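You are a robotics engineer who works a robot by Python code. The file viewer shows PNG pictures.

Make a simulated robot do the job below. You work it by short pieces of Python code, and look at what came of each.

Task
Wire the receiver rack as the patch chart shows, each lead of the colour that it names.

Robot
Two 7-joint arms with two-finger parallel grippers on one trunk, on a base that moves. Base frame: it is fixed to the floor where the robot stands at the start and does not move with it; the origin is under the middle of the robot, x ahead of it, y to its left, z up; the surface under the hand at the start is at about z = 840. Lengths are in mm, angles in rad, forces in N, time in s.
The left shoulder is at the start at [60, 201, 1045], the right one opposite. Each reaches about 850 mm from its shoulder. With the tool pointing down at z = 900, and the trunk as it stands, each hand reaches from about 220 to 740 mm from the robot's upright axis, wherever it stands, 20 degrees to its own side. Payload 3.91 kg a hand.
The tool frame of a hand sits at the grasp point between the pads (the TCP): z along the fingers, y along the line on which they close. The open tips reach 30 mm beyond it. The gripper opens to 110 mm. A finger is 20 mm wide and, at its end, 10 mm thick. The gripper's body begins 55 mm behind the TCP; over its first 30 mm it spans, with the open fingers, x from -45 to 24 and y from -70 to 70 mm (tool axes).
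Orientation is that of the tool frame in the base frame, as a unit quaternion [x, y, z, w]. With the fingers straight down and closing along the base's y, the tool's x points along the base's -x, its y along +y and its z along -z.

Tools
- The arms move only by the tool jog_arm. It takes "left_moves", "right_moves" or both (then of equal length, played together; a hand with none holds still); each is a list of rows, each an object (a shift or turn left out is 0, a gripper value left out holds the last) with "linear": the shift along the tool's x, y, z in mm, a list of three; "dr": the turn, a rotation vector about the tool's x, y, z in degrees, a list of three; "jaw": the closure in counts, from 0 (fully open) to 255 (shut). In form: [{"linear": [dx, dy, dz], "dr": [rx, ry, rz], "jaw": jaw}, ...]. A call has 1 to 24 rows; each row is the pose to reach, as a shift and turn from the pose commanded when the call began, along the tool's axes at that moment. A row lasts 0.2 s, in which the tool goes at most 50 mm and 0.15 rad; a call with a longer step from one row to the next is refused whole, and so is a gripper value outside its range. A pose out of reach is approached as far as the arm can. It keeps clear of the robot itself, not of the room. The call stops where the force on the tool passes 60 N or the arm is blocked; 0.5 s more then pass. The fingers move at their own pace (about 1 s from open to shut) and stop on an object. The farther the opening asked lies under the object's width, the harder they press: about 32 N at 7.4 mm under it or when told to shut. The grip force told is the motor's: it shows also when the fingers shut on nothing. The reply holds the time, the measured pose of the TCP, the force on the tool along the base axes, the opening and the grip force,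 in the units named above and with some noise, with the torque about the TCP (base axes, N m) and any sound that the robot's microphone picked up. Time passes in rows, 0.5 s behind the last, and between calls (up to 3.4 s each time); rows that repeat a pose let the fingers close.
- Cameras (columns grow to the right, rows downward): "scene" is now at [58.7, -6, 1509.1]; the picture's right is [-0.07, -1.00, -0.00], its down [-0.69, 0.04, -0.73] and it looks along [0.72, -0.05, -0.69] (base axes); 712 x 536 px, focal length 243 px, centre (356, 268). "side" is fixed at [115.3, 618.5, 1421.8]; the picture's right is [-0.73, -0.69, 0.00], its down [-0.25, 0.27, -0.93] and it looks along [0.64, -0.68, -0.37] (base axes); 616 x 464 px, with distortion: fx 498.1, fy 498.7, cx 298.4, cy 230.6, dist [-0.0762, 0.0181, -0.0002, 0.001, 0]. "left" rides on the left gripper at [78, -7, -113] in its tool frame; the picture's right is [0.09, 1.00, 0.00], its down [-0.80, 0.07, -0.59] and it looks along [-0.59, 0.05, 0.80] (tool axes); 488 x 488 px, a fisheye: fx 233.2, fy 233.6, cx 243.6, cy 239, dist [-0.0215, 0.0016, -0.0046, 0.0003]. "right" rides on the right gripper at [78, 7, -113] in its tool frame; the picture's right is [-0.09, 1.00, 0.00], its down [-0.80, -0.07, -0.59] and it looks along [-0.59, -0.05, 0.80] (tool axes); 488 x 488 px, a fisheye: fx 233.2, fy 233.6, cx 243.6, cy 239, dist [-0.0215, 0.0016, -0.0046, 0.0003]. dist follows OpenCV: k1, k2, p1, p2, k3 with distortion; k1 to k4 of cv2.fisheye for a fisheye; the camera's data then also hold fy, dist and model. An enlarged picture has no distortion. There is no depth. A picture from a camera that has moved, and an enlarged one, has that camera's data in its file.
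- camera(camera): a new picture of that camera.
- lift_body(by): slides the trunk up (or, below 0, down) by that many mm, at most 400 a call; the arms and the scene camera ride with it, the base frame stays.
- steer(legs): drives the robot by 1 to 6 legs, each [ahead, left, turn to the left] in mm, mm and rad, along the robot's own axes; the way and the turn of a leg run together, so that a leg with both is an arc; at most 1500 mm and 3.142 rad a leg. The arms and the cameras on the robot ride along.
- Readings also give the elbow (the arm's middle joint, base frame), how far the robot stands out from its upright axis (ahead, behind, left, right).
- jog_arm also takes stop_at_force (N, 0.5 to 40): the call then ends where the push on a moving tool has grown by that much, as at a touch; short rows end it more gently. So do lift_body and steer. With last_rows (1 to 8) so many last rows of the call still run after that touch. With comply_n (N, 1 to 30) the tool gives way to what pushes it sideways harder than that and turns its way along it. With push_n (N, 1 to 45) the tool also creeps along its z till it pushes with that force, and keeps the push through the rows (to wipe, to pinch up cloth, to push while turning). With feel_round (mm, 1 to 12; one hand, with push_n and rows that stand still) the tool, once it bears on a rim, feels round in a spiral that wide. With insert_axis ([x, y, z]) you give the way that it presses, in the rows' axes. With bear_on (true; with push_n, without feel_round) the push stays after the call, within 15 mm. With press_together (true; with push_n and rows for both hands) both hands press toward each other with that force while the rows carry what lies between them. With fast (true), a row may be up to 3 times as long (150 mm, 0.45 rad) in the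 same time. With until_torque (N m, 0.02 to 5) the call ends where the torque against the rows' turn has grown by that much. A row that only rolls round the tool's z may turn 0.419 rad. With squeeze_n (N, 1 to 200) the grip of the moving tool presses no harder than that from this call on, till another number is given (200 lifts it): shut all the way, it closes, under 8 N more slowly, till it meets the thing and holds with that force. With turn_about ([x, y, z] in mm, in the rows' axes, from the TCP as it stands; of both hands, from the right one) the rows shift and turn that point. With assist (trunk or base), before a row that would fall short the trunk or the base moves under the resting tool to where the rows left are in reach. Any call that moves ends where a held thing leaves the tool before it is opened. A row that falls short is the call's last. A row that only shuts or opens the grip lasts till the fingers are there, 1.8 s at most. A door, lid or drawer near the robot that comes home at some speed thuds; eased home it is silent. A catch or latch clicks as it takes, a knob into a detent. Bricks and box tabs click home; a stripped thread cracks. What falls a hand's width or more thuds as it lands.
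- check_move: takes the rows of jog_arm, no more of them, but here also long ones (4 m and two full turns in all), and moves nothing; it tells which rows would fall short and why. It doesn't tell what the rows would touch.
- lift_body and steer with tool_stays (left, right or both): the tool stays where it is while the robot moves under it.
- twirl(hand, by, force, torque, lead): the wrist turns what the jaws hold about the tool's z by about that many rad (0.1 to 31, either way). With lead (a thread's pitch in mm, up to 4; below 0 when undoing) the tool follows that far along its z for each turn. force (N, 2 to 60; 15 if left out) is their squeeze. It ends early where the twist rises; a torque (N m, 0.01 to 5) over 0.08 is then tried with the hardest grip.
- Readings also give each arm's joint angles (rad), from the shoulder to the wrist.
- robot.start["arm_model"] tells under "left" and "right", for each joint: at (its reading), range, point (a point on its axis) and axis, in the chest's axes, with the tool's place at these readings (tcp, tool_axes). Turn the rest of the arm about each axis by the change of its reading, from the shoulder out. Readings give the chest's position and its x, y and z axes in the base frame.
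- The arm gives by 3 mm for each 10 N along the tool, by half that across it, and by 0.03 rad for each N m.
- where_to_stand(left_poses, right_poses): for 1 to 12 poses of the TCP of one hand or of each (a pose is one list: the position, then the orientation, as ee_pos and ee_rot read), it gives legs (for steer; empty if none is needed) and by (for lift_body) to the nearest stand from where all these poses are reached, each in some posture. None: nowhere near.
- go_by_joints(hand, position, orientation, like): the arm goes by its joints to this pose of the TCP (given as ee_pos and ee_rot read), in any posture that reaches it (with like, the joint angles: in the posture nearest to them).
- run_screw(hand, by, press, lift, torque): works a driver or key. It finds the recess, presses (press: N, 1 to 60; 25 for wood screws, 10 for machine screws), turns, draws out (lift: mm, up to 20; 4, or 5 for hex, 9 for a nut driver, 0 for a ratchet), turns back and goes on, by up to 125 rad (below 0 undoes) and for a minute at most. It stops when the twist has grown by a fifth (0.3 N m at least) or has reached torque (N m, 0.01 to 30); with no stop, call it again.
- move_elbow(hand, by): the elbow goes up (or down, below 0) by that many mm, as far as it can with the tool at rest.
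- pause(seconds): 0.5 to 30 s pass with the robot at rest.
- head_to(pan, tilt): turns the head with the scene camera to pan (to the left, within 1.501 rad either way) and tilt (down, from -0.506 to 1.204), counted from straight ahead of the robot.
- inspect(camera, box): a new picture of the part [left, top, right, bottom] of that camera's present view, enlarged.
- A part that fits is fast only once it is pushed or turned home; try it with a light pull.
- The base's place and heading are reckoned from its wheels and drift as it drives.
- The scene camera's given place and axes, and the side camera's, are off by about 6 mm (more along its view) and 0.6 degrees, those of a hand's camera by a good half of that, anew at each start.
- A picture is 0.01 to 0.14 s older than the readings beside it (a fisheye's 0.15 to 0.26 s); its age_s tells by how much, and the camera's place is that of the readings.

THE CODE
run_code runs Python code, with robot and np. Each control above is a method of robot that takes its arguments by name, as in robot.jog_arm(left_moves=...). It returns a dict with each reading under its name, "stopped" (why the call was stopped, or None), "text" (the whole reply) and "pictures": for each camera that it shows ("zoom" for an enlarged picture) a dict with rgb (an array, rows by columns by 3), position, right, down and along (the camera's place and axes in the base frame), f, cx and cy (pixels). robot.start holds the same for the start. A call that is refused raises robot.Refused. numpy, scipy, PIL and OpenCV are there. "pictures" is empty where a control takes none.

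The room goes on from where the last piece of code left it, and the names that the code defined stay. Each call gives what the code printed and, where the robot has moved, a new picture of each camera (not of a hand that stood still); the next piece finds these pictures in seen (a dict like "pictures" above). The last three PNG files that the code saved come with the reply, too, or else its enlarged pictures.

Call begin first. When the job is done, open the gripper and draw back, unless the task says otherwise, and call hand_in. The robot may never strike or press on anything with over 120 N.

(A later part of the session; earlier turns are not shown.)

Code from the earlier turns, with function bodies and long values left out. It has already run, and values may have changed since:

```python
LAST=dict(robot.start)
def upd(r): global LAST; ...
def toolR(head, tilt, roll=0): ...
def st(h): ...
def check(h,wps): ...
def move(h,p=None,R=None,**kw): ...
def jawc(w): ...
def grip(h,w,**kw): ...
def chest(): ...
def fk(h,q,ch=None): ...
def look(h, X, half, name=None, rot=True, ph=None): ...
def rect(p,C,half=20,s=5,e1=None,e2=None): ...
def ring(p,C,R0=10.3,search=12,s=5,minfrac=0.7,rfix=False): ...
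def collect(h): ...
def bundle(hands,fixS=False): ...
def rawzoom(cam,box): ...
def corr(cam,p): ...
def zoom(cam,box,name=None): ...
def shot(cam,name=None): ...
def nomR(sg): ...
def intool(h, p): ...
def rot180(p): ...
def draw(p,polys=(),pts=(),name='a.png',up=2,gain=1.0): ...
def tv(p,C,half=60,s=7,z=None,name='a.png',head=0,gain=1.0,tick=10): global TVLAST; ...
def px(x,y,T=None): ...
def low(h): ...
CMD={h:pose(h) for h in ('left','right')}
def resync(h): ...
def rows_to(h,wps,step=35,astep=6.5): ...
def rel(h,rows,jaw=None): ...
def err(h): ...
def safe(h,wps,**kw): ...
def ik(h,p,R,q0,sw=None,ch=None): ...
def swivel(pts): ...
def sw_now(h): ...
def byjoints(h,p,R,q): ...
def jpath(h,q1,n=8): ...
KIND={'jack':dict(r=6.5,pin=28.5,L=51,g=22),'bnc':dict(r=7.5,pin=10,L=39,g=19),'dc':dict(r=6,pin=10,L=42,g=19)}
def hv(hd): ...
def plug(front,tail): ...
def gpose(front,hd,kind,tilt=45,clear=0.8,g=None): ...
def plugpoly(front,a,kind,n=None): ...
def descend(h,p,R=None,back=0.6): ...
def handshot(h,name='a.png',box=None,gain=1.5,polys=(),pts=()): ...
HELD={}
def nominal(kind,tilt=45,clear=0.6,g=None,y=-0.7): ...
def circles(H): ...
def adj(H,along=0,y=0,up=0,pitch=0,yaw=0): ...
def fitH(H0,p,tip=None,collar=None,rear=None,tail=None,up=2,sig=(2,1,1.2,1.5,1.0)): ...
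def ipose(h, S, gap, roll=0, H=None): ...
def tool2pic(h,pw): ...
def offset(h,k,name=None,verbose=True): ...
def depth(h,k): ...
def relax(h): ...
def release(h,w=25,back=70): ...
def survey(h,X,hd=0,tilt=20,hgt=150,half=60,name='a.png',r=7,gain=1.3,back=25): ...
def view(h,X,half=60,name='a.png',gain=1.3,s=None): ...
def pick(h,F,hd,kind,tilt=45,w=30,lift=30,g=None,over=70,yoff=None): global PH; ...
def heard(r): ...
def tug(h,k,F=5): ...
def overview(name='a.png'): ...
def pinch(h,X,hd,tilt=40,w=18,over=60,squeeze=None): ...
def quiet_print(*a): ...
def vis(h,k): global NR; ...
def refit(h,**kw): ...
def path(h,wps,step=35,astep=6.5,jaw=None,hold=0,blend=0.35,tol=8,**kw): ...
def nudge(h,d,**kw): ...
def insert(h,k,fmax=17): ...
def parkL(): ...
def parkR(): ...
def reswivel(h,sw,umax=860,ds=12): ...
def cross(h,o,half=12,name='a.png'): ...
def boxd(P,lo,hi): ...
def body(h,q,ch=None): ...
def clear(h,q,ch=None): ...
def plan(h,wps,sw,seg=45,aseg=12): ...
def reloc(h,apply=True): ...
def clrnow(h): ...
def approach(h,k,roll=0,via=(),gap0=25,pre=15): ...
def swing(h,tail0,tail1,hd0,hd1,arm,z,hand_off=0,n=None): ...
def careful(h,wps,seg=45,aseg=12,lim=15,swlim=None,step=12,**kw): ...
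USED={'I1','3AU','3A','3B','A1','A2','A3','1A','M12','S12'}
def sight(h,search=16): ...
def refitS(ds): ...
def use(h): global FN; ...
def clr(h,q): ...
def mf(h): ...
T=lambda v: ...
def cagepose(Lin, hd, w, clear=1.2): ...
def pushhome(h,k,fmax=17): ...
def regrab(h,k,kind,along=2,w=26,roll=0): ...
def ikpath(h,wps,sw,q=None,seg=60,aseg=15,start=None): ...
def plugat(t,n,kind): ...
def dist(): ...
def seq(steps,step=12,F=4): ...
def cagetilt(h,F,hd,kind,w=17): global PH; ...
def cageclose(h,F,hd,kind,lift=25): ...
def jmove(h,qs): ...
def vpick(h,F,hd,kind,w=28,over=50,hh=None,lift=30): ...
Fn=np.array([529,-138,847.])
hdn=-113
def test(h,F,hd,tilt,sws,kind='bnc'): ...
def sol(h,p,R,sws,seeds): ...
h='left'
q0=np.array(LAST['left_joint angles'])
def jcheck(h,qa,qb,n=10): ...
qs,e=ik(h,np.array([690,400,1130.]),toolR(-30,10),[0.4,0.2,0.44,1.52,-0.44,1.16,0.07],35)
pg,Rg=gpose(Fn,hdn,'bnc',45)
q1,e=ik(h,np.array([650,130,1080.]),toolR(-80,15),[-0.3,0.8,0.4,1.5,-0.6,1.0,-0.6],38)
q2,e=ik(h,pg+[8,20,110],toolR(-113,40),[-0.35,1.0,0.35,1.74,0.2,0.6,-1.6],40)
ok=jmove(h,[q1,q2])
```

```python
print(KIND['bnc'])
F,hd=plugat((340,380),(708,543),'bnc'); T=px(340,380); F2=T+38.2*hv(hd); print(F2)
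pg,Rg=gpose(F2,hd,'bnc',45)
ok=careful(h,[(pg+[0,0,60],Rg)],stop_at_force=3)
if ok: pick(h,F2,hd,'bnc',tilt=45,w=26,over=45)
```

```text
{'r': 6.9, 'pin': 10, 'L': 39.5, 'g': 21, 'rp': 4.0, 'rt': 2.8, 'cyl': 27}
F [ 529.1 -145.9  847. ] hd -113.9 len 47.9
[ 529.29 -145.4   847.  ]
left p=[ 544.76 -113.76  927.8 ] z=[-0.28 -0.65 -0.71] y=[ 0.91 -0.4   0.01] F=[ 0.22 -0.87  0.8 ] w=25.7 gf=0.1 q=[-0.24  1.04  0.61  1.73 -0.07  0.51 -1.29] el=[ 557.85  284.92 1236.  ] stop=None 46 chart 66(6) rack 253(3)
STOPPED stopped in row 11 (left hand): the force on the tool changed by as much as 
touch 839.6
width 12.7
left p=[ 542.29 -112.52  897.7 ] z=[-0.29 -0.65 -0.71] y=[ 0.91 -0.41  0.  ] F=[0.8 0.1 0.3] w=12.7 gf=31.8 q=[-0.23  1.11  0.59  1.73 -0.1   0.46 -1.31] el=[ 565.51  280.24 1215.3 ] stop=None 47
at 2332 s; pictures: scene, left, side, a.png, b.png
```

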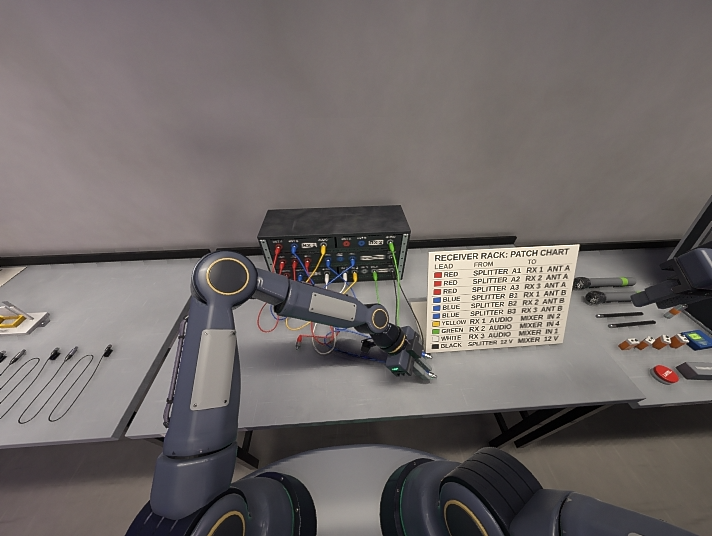

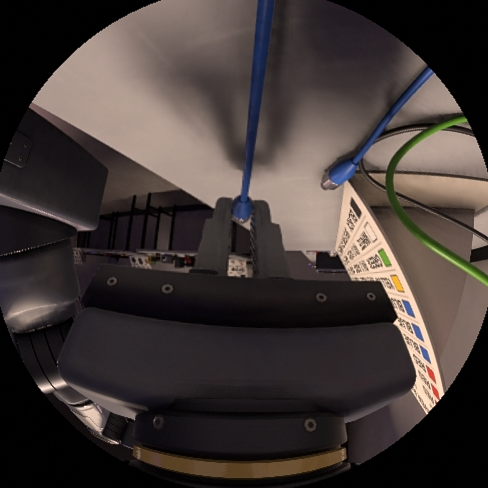

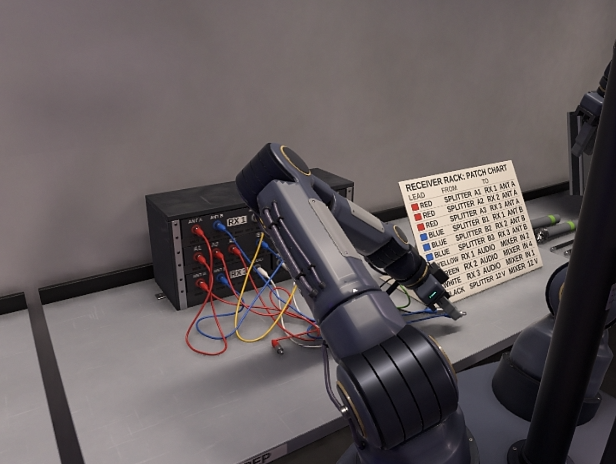

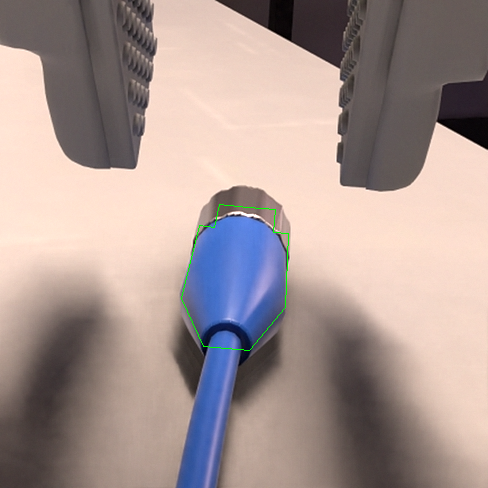

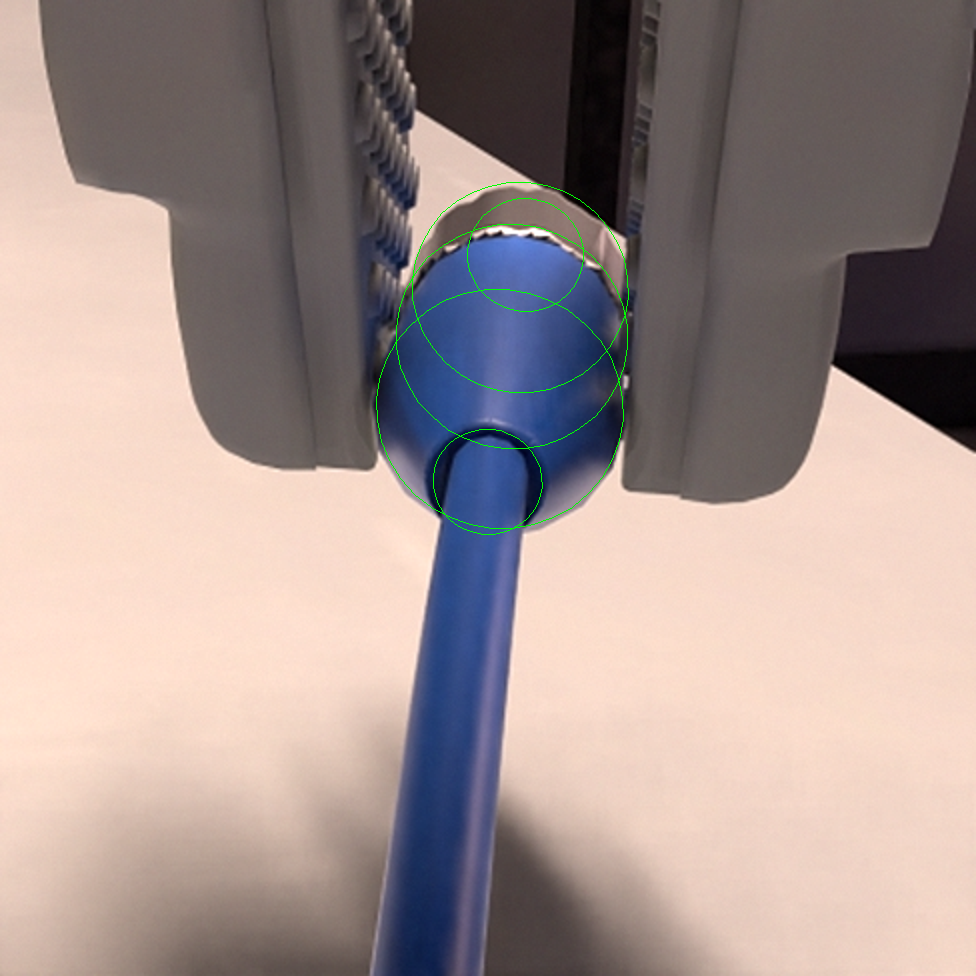

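```python
wps=[(np.array([570,-50,960.]),toolR(-108,25)),(np.array([625,20,1010.]),toolR(-70,12)),(np.array([690,70,1040.]),toolR(-25,22)),(np.array([745,86,1035.]),toolR(0,45)),(np.array([790,86,1000.]),toolR(0,45))]
plan(h,wps,42,seg=60,aseg=20)
```

```text
[556.17 -81.77 929.25] [-0.27  0.96  0.57  1.75 -0.27  0.58 -1.04] 0 chart 77(5) rack 256(3)
[570. -50. 960.] [-0.26  0.86  0.63  1.73 -0.47  0.78 -0.79] 0 chart 96(5) rack 250(6)
[588.33 -26.67 976.67] [-0.23  0.8   0.66  1.73 -0.57  0.84 -0.52] 0 chart 112(5) rack 239(6)
[606.67  -3.33 993.33] [-0.21  0.76  0.68  1.71 -0.64  0.94 -0.28] 0 chart 135(5) rack 224(5)
[ 625.   20. 1010.] [-0.2   0.73  0.69  1.67 -0.7   1.05 -0.06] 0 chart 161(5) rack 206(5)
[ 646.67   36.67 1020.  ] [-0.15  0.69  0.71  1.69 -0.77  1.01  0.19] 0 chart 172(5) rack 192(5)
[ 668.33   53.33 1030.  ] [-0.11  0.66  0.72  1.7  -0.86  0.99  0.46] 0 chart 166(5) rack 184(5)
[ 690.   70. 1040.] [-0.09  0.64  0.72  1.69 -0.95  1.    0.73] 0 chart 163(5) rack 179(5)
[ 717.5   78.  1037.5] [-0.08  0.65  0.73  1.77 -1.29  0.95  1.17] 0 chart 159(5) rack 179(5)
[ 745.   86. 1035.] [-0.12  0.71  0.7   1.8  -1.64  1.02  1.61] 0 chart 157(5) rack 178(5)
[ 790.   86. 1000.] [-0.13  0.82  0.6   1.69 -1.71  0.94  1.59] 0 chart 153(5) rack 131(5)
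at 2332 s; pictures: none, as the robot has not moved
```

```python
ok=careful(h,wps[:4],stop_at_force=3); print(ok,st(h))
overview('a.png')
```

```text
left p=[ 744.87   85.63 1035.9 ] z=[ 0.7  -0.01 -0.71] y=[ 0.01  1.   -0.  ] F=[-0.65  0.15  0.4 ] w=12.7 gf=32.0 q=[-1.21  0.75 -0.81  1.8  -0.57  0.3   1.04] el=[ 356.35  170.22 1355.8 ] stop=None -13 chart 157(5) rack 178(5)
True left p=[ 744.87   85.63 1035.9 ] z=[ 0.7  -0.01 -0.71] y=[ 0.01  1.   -0.  ] F=[-0.65  0.15  0.4 ] w=12.7 gf=32.0 q=[-1.21  0.75 -0.81  1.8  -0.57  0.3   1.04] el=[ 356.35  170.22 1355.8 ] stop=None
at 2353 s; pictures: scene, left, side, a.png
```

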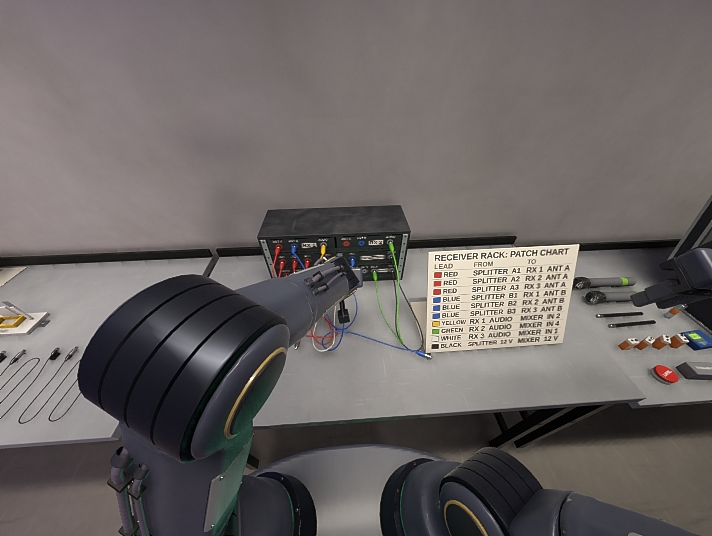

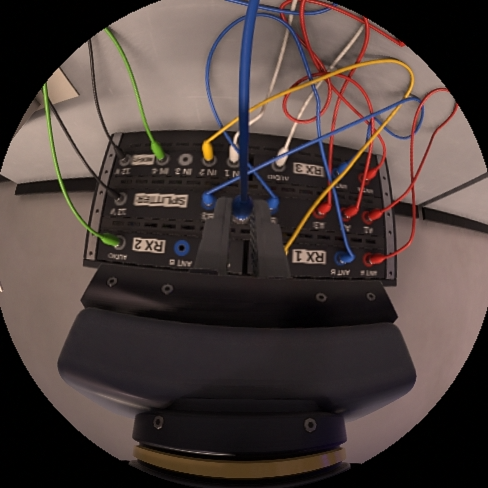

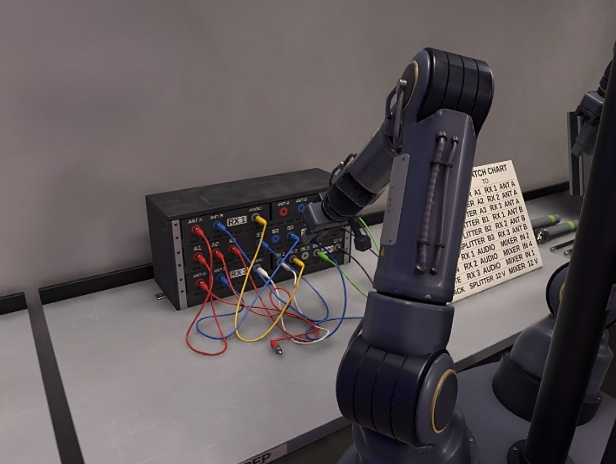

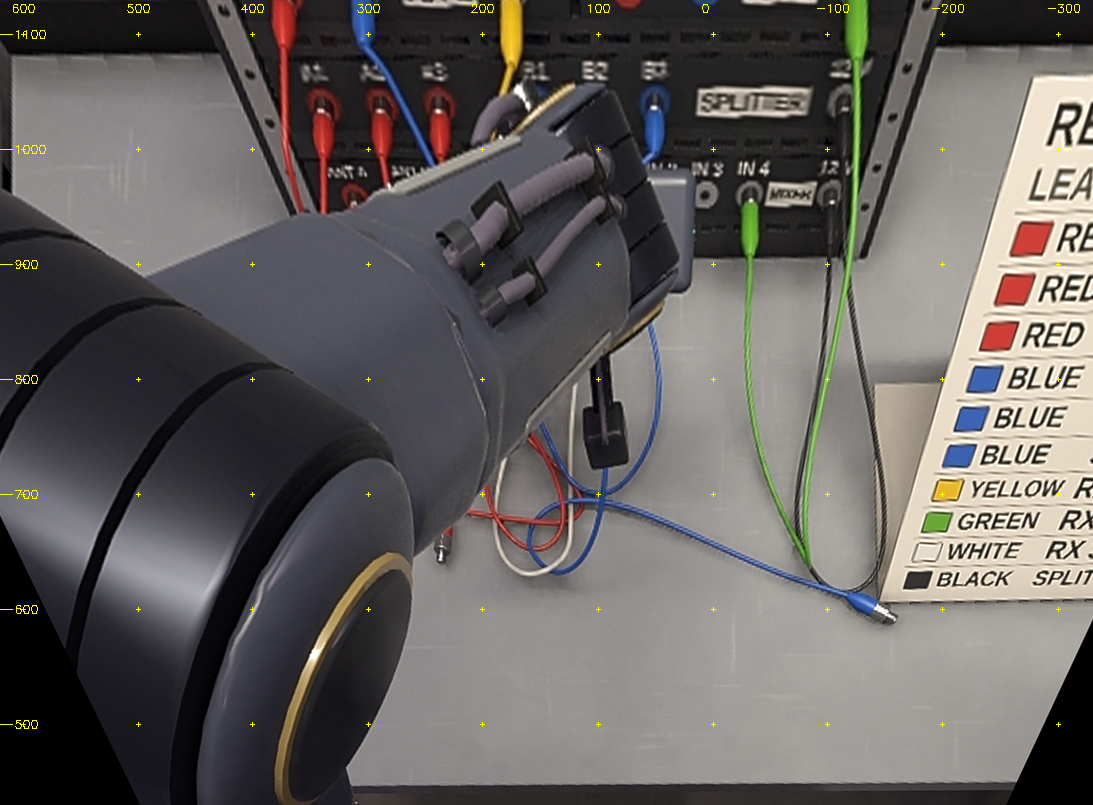

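```python
reswivel(h,32); resync(h)
ok=careful(h,[(np.array([790,86,1000.]),toolR(0,45))],stop_at_force=3)
PH=handshot(h,'b.png',polys=circles(HELD[h]))
```

```text
-1 [-1.01  0.66 -0.52  1.8  -1.01  0.43  1.38] 0.0 dev 5.1
10 [-0.78  0.6  -0.21  1.8  -1.25  0.57  1.52] 0.0 dev 4.7
21 [-0.52  0.6   0.13  1.8  -1.41  0.73  1.58] 0.0 dev 3.6
32 [-0.29  0.64  0.45  1.8  -1.53  0.88  1.6 ] 0.0 dev 2.7
left p=[ 744.78   86.84 1035.3 ] z=[ 0.71  0.   -0.71] y=[-0.  1.  0.] F=[0.1  0.44 0.4 ] w=12.7 gf=32.0 q=[-0.31  0.63  0.42  1.8  -1.51  0.87  1.6 ] el=[ 460.88  323.55 1329.8 ] stop=None 31
left p=[790.32  86.48 999.5 ] z=[ 0.71 -0.   -0.71] y=[-0.    1.   -0.01] F=[ 0.27  0.58 -0.4 ] w=12.7 gf=32.1 q=[-0.29  0.76  0.36  1.69 -1.6   0.8   1.62] el=[ 495.54  308.2  1304.5 ] stop=None 31 chart 154(6) rack 132(5)
at 2362 s; pictures: scene, left, side, b.png
```

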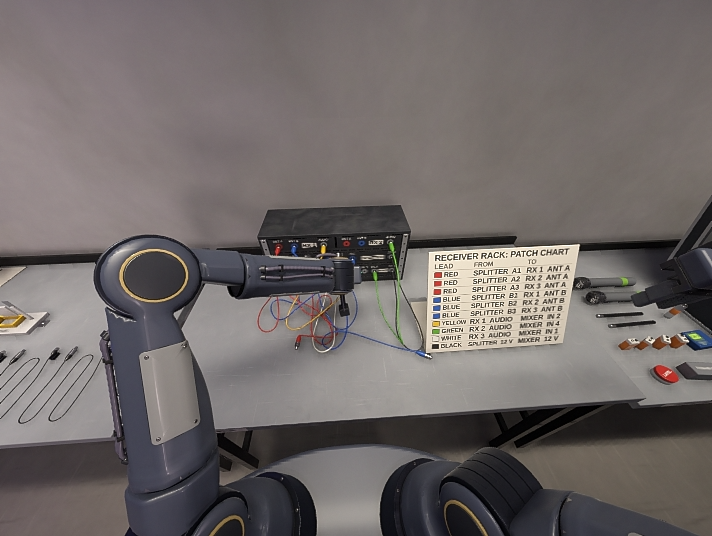

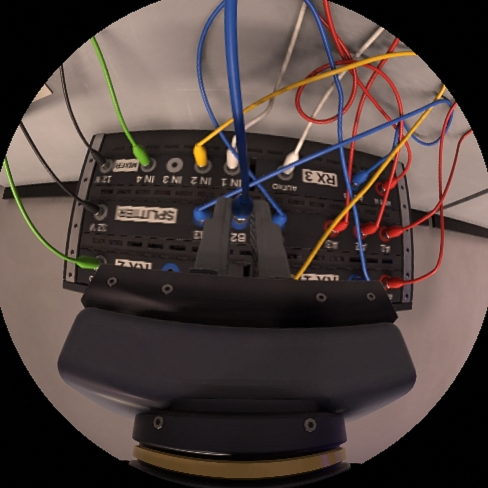

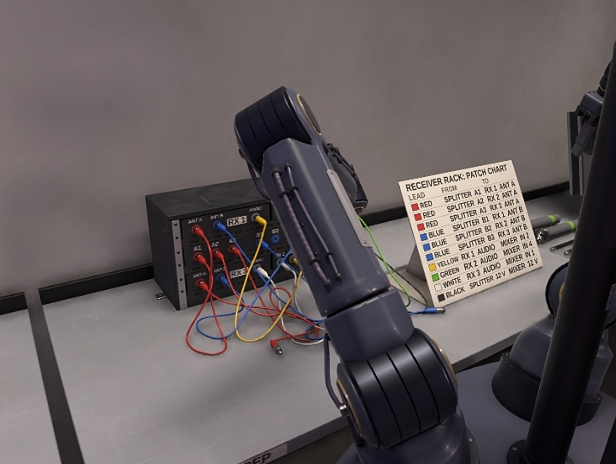

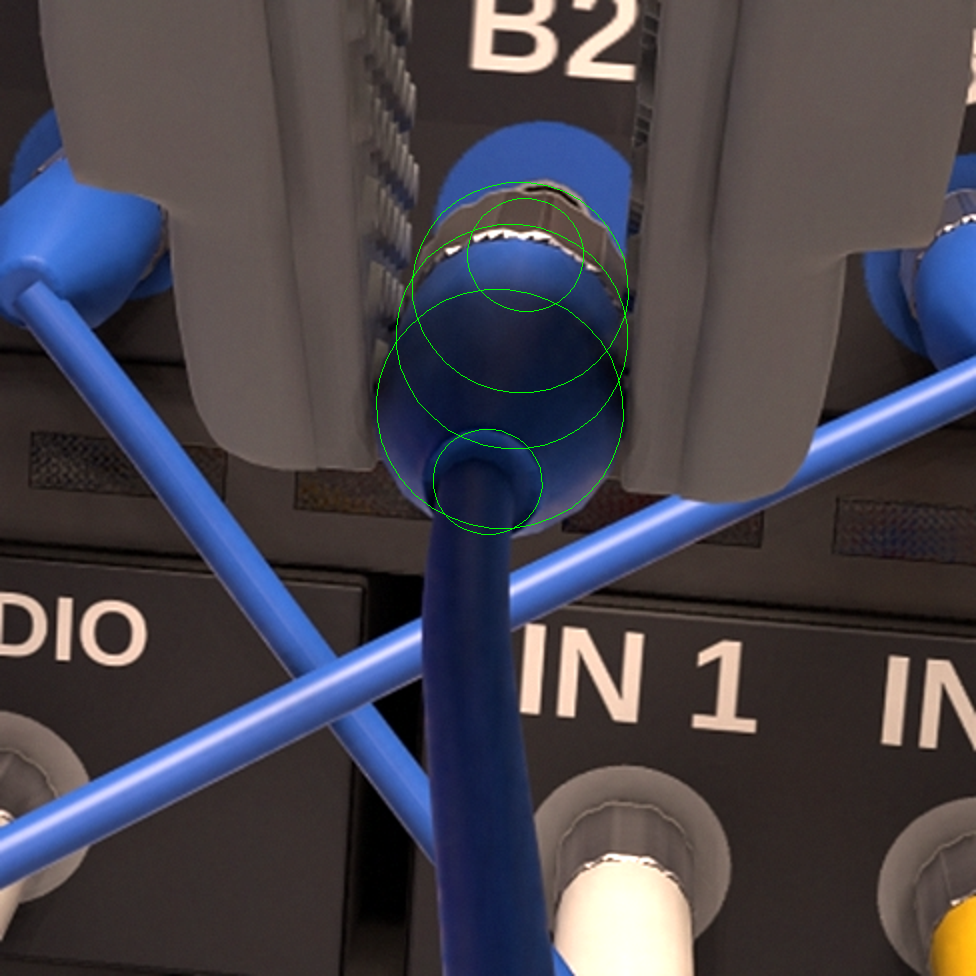

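```python
refit(h,collar=(521,187),rear=(511,231),tail=(481,481))
ok=approach(h,'B2',pre=8)
print(ok)
```

```text
adj along,y,up,pitch,yaw [ 0.07  0.13 -0.23 -0.61 -0.6 ] res [-0.02  0.52 -0.05 -0.77  0.08  0.22]
B2 gap 25.5 lat [0.81 0.25] frac 0.42 nb 2 [1.   0.29] axis err deg [-0.32 -0.21]
B2 gap 11.7 lat [0.29 0.01] frac 0.33 nb 3 [ 0.08 -0.33] axis err deg [-0.33 -0.23]
B2 gap 1.1 lat [ 0.59 -0.25] frac 0.31 nb 3 [ 0.78 -0.24] axis err deg [-0.25 -0.27]
B2 gap 1.2 lat [ 0.72 -0.54] frac None nb 3 [ 0.72 -0.54] axis err deg [-0.26 -0.24]
B2 gap 0.1 lat [-0.81 -0.34] frac 0.32 nb 3 [-0.3 -0. ] axis err deg [-0.35 -0.18]
left p=[863.74  87.21 984.8 ] z=[ 0.71 -0.   -0.7 ] y=[-0.  1. -0.] F=[-0.58 -0.15 -0.3 ] w=12.7 gf=32.2 q=[-0.25  0.91  0.34  1.43 -1.56  0.74  1.44] el=[ 531.78  299.32 1267.3 ] stop=None 33
True
at 2368 s; pictures: scene, left, side, a.png
```

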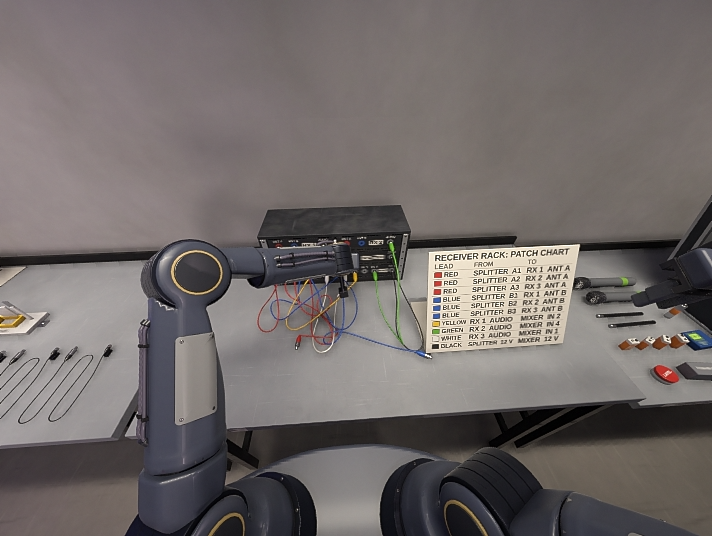

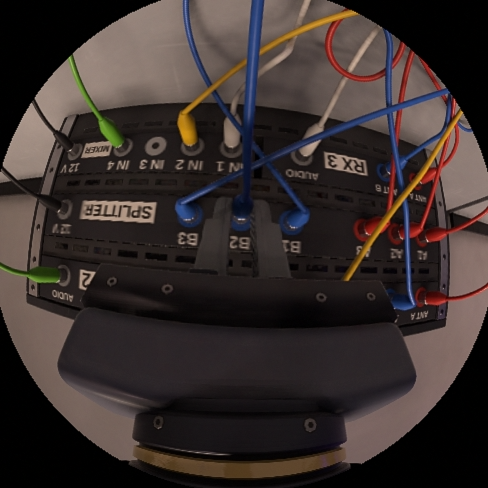

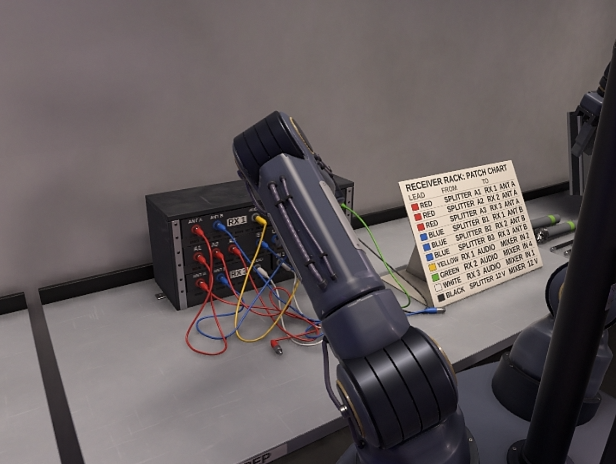

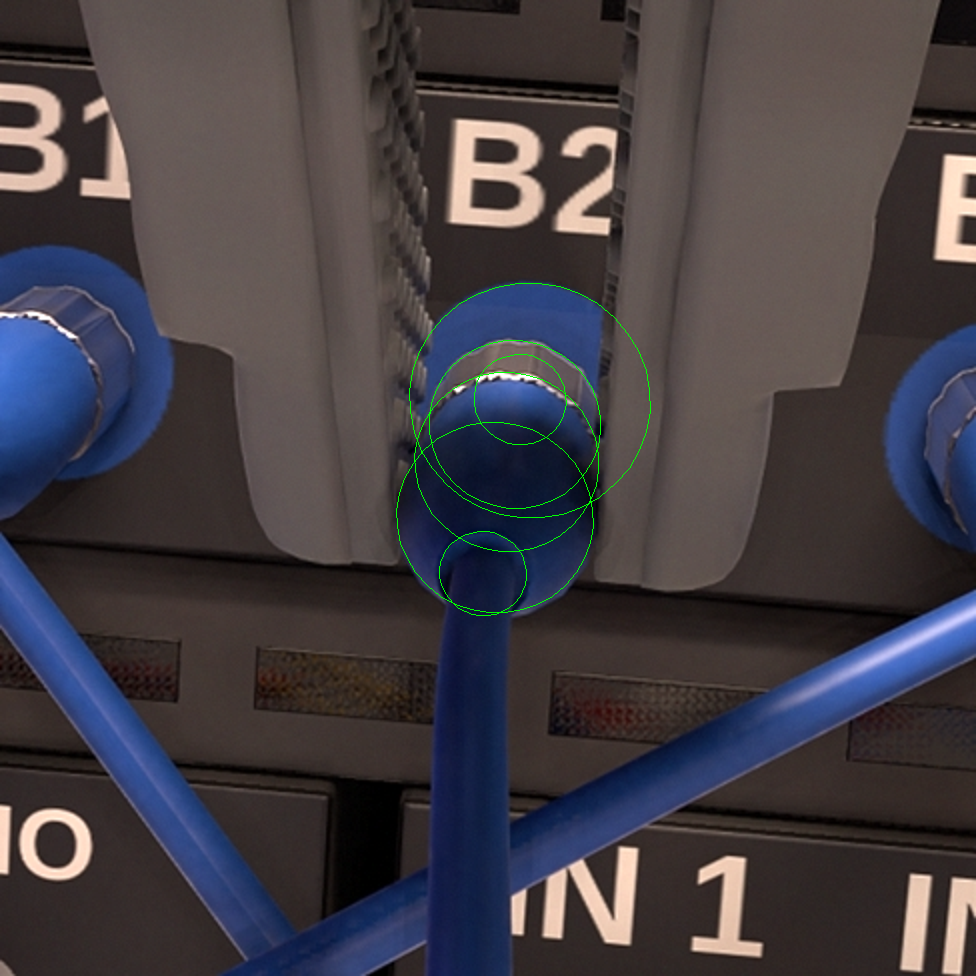

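```python
ok=insert(h,'B2')
if ok: tug(h,'B2')
g,l=offset(h,'B2','a.png')
```

```text
entry 5.11 [-4.38  2.03 -0.31]
7.15 [-7.52  1.55 -0.58]
8.07 [-11.21   1.36  -0.25]
>> heard: snap
10.61 [-9.21  1.46 -0.29]
11.94 [-9.91  1.19 -0.18]
12.84 [-11.94   1.5   -0.3 ]
12.9 [-16.18   2.66   0.09]
12.94 [-20.61   2.12  -0.42]
tug 12.92 -> 12.86 [ 4.8  -3.98 -1.52]
B2 gap -14.7 lat [0.12 1.4 ] frac 0.29 nb 5 [0.12 1.4 ] axis err deg [-0.55  0.23]
at 2386 s; pictures: scene, left, side, a.png
```

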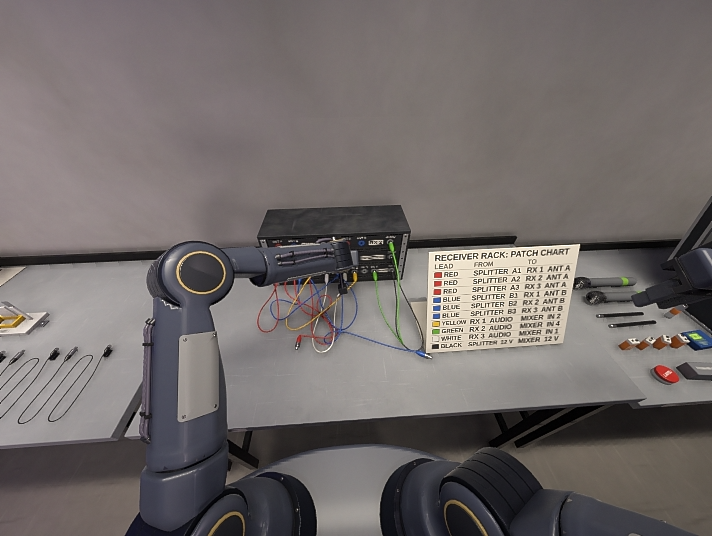

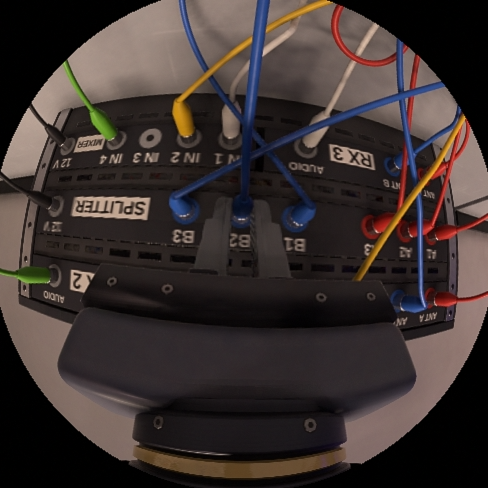

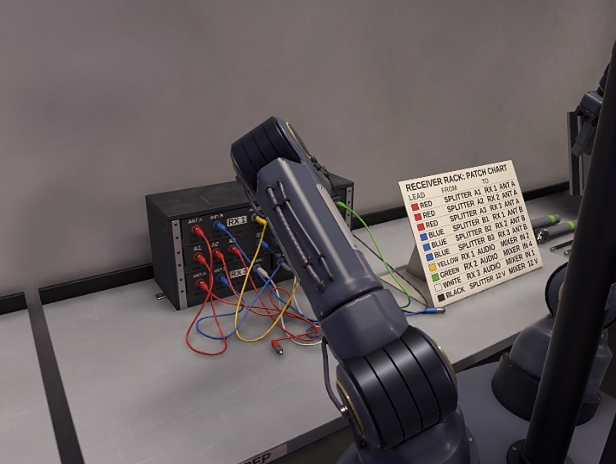

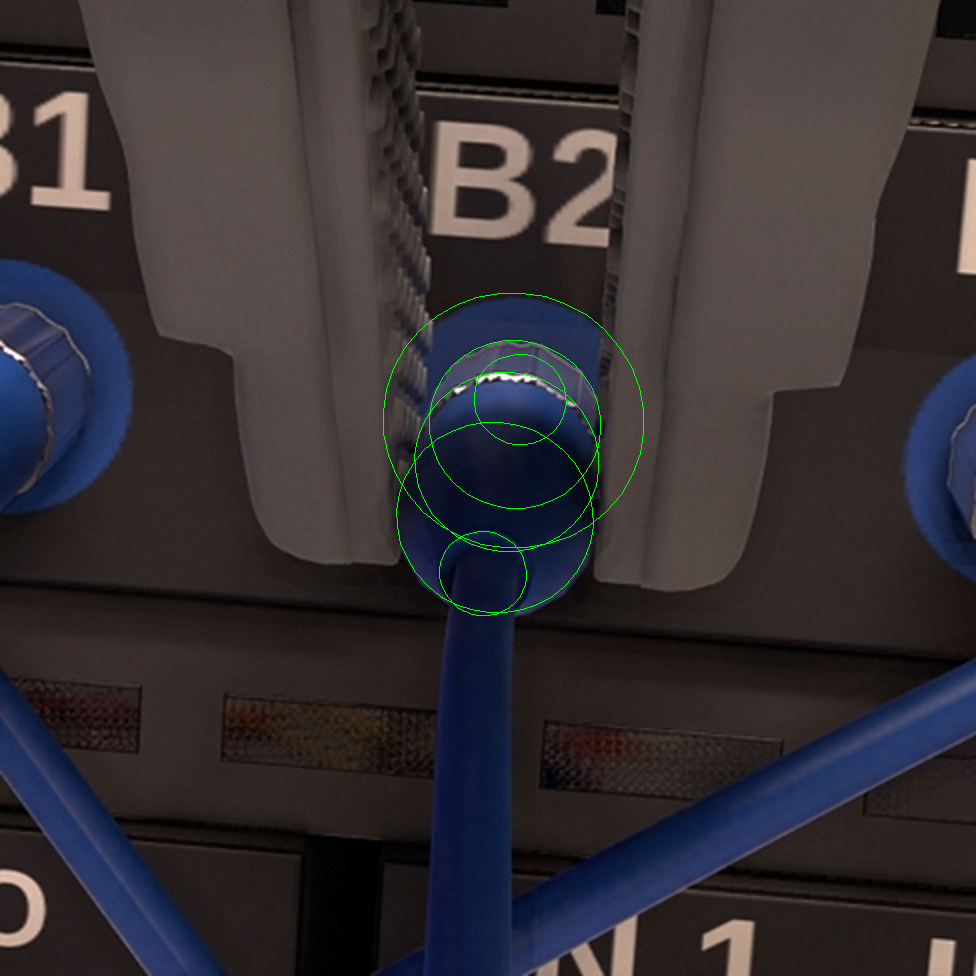

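```python
release(h,w=21); USED.add('B2')
wps=[(np.array([760,90,1100.]),toolR(0,35)),(np.array([700,90,1070.]),toolR(-40,20)),(np.array([650,30,1030.]),toolR(-90,20)),(np.array([620,-20,1000.]),toolR(-113,25))]
ikpath(h,wps,35)
r=careful(h,wps,stop_at_force=4,step=20)
view(h,np.array([630,-60,845.]),110,'a.png')
```

```text
left end q [-0.3   0.78  0.45  1.56 -0.2   0.97 -1.17] err 0.0 min clr [102. 132.]
left p=[619.73 -19.87 998.8 ] z=[-0.17 -0.38 -0.91] y=[ 0.92 -0.39 -0.  ] F=[ 0.   -0.41  0.6 ] w=20.4 gf=0.0 q=[ 0.03  1.04  1.08  1.56 -0.79  1.17 -0.76] el=[ 564.08  357.29 1210.8 ] stop=None 67 chart 100(5) rack 199(6)
at 2411 s; pictures: scene, left, side, a.png
```

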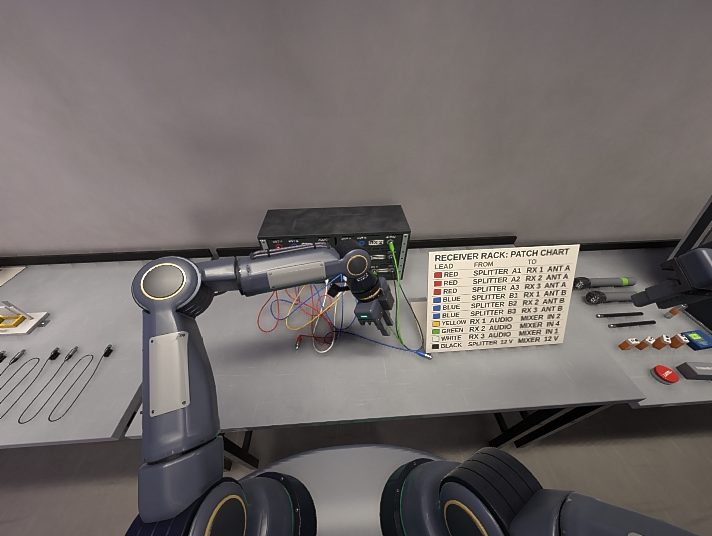

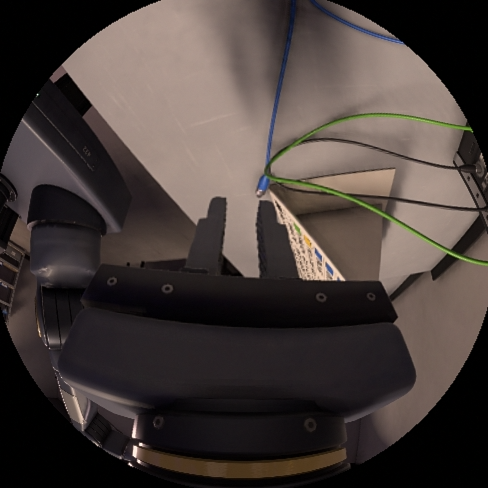

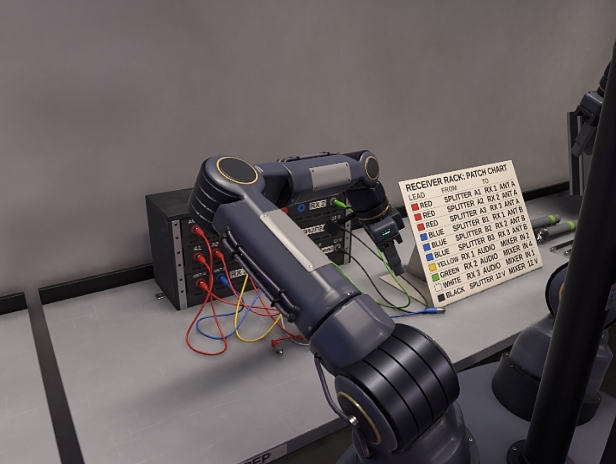

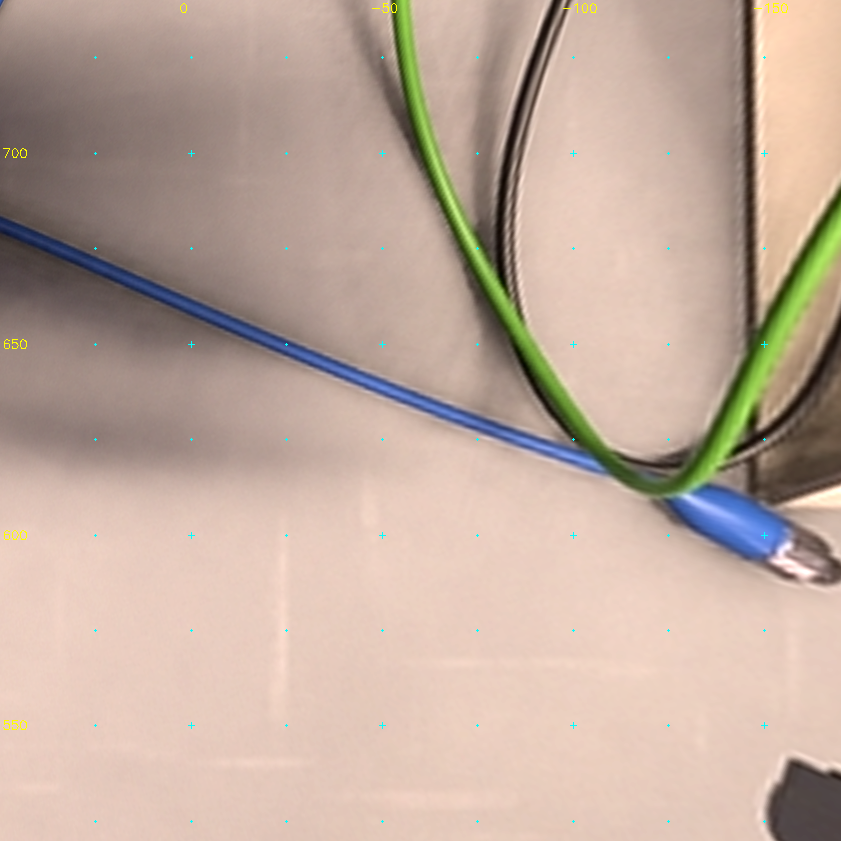

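```python
upd(robot.move_elbow(hand=h,by=60)); resync(h); print(sw_now(h))
X=px(325,364); print(X)
pg,Rg=gpose([X[0],X[1],0],-112,'cable',25,clear=0.5)
ok=careful(h,[(pg+[0,0,50],Rg)],stop_at_force=3)
draw(look(h,np.array([X[0],X[1],842.5]),60),pts=[np.array([X[0],X[1],842.5])],gain=1.3,name='a.png',up=1)
print(clrnow(h))
```

```text
50.561622877932734
[644.67 -35.12 845.  ]
left p=[645.92 -32.7  922.8 ] z=[-0.16 -0.39 -0.91] y=[ 0.93 -0.37  0.  ] F=[-0.15  0.99 -0.4 ] w=20.4 gf=0.0 q=[-0.11  1.05  0.7   1.51 -0.58  0.92 -0.98] el=[ 562.85  319.77 1219.3 ] stop=None 51 chart 77(5) rack 170(6)
chart 77(5) rack 170(6)
at 2416 s; pictures: scene, left, side, a.png
```

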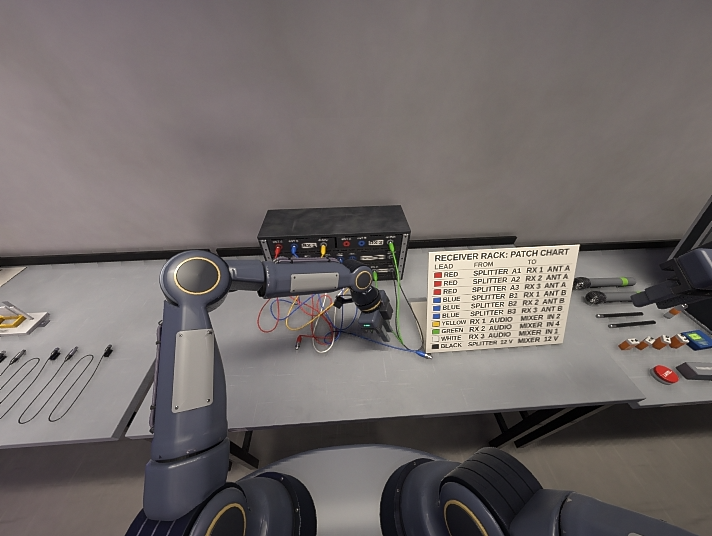

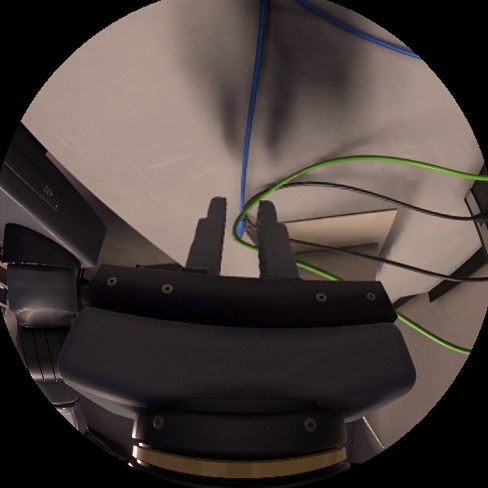

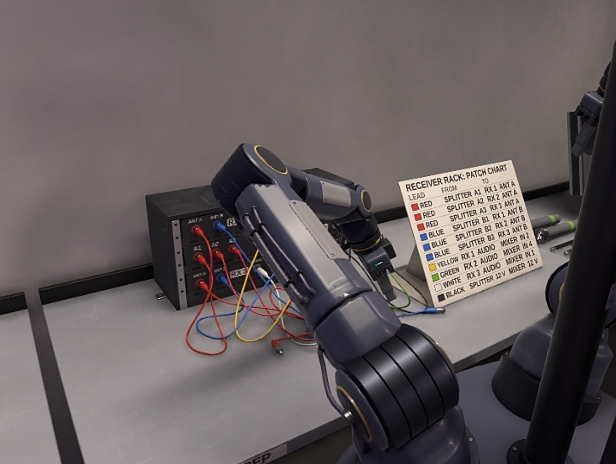

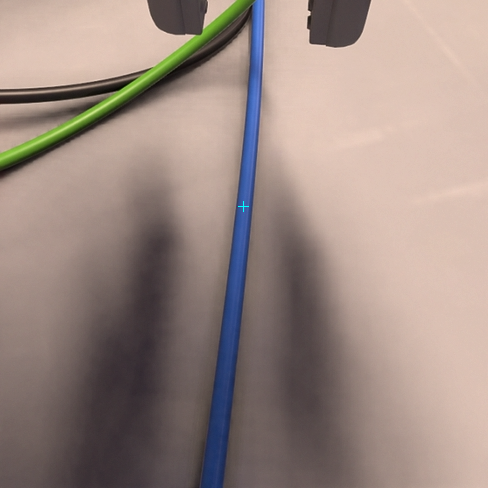

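```python
ok=pinch(h,X,-112,tilt=25,w=18,over=40)
if ok:
    p0,R0=CMD[h]
    r=safe(h,[(p0+[0,3,5],R0),(p0+[-20,28,6],R0),(p0+[-70,55,6],toolR(-112,25))],step=6,astep=2,stop_at_force=3,hold=2)
    print(st(h))
overview('a.png')
```

```text
STOPPED stopped in row 11 (left hand): the force on the tool changed by as much as 
touch 840.2
width 2.9
left p=[576.19  23.56 877.3 ] z=[-0.15 -0.39 -0.91] y=[ 0.93 -0.37  0.  ] F=[-0.34  0.12 -0.3 ] w=2.9 gf=32.2 q=[-0.01  0.94  0.63  1.9  -0.65  0.65 -0.92] el=[ 545.14  353.07 1241.7 ] stop=None
at 2426 s; pictures: scene, left, side, a.png
```

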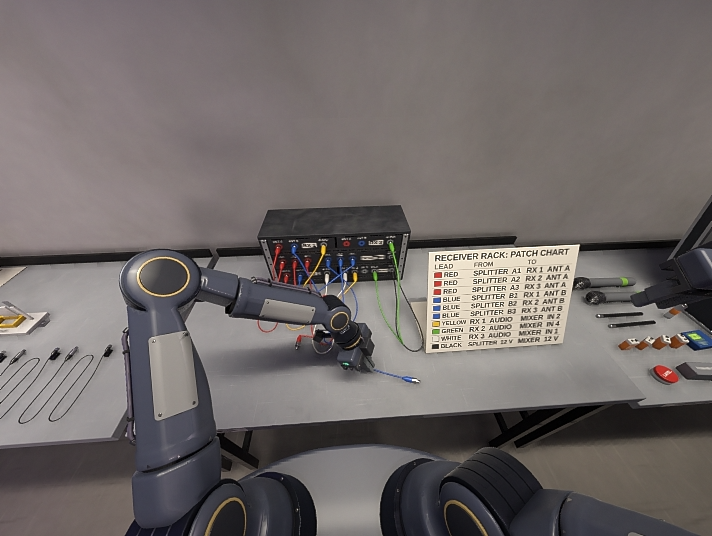

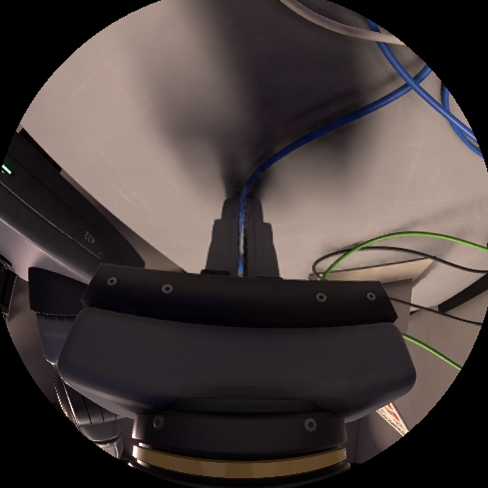

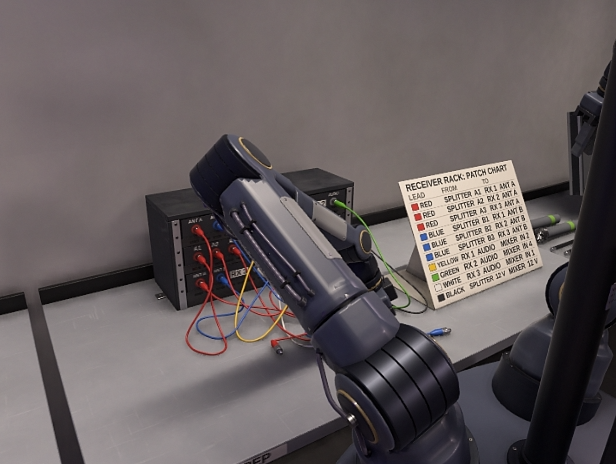

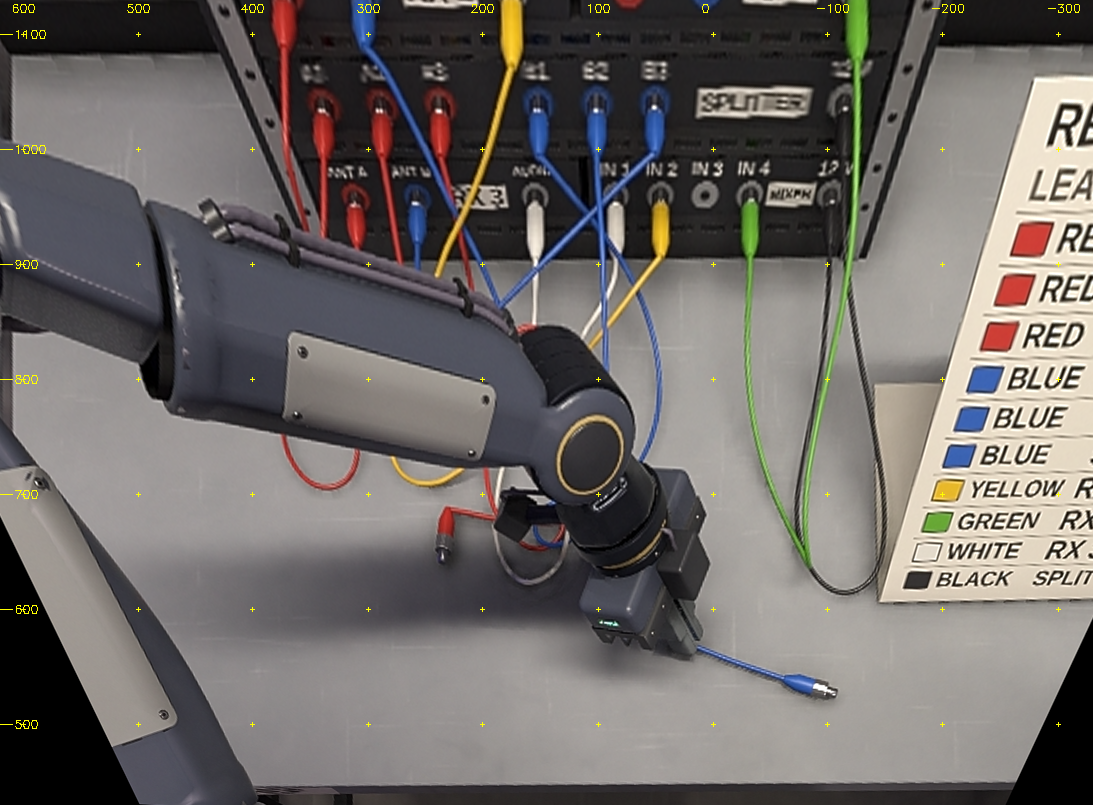

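```python
p0,R0=CMD[h]
r=safe(h,[(p0+[18,-3,-2],R0),(p0+[18,-3,-5],R0)],step=4,stop_at_force=3,hold=2)
grip(h,16); resync(h)
nudge(h,[0,0,30],step=6)
ok=careful(h,[(np.array([575,-30,965.]),toolR(-112,40))],stop_at_force=3); grip(h,26)
view(h,np.array([550,-80,847.]),55,'a.png')
```

```text
left p=[574.57 -30.13 967.  ] z=[-0.24 -0.6  -0.77] y=[ 0.93 -0.37  0.  ] F=[ 0.51  0.02 -0.1 ] w=15.7 gf=0.2 q=[ 0.07  0.94  0.88  1.8  -0.43  0.72 -1.01] el=[ 543.85  375.12 1230.4 ] stop=None 56 chart 119(5) rack 235(3)
at 2436 s; pictures: scene, left, side, a.png
```

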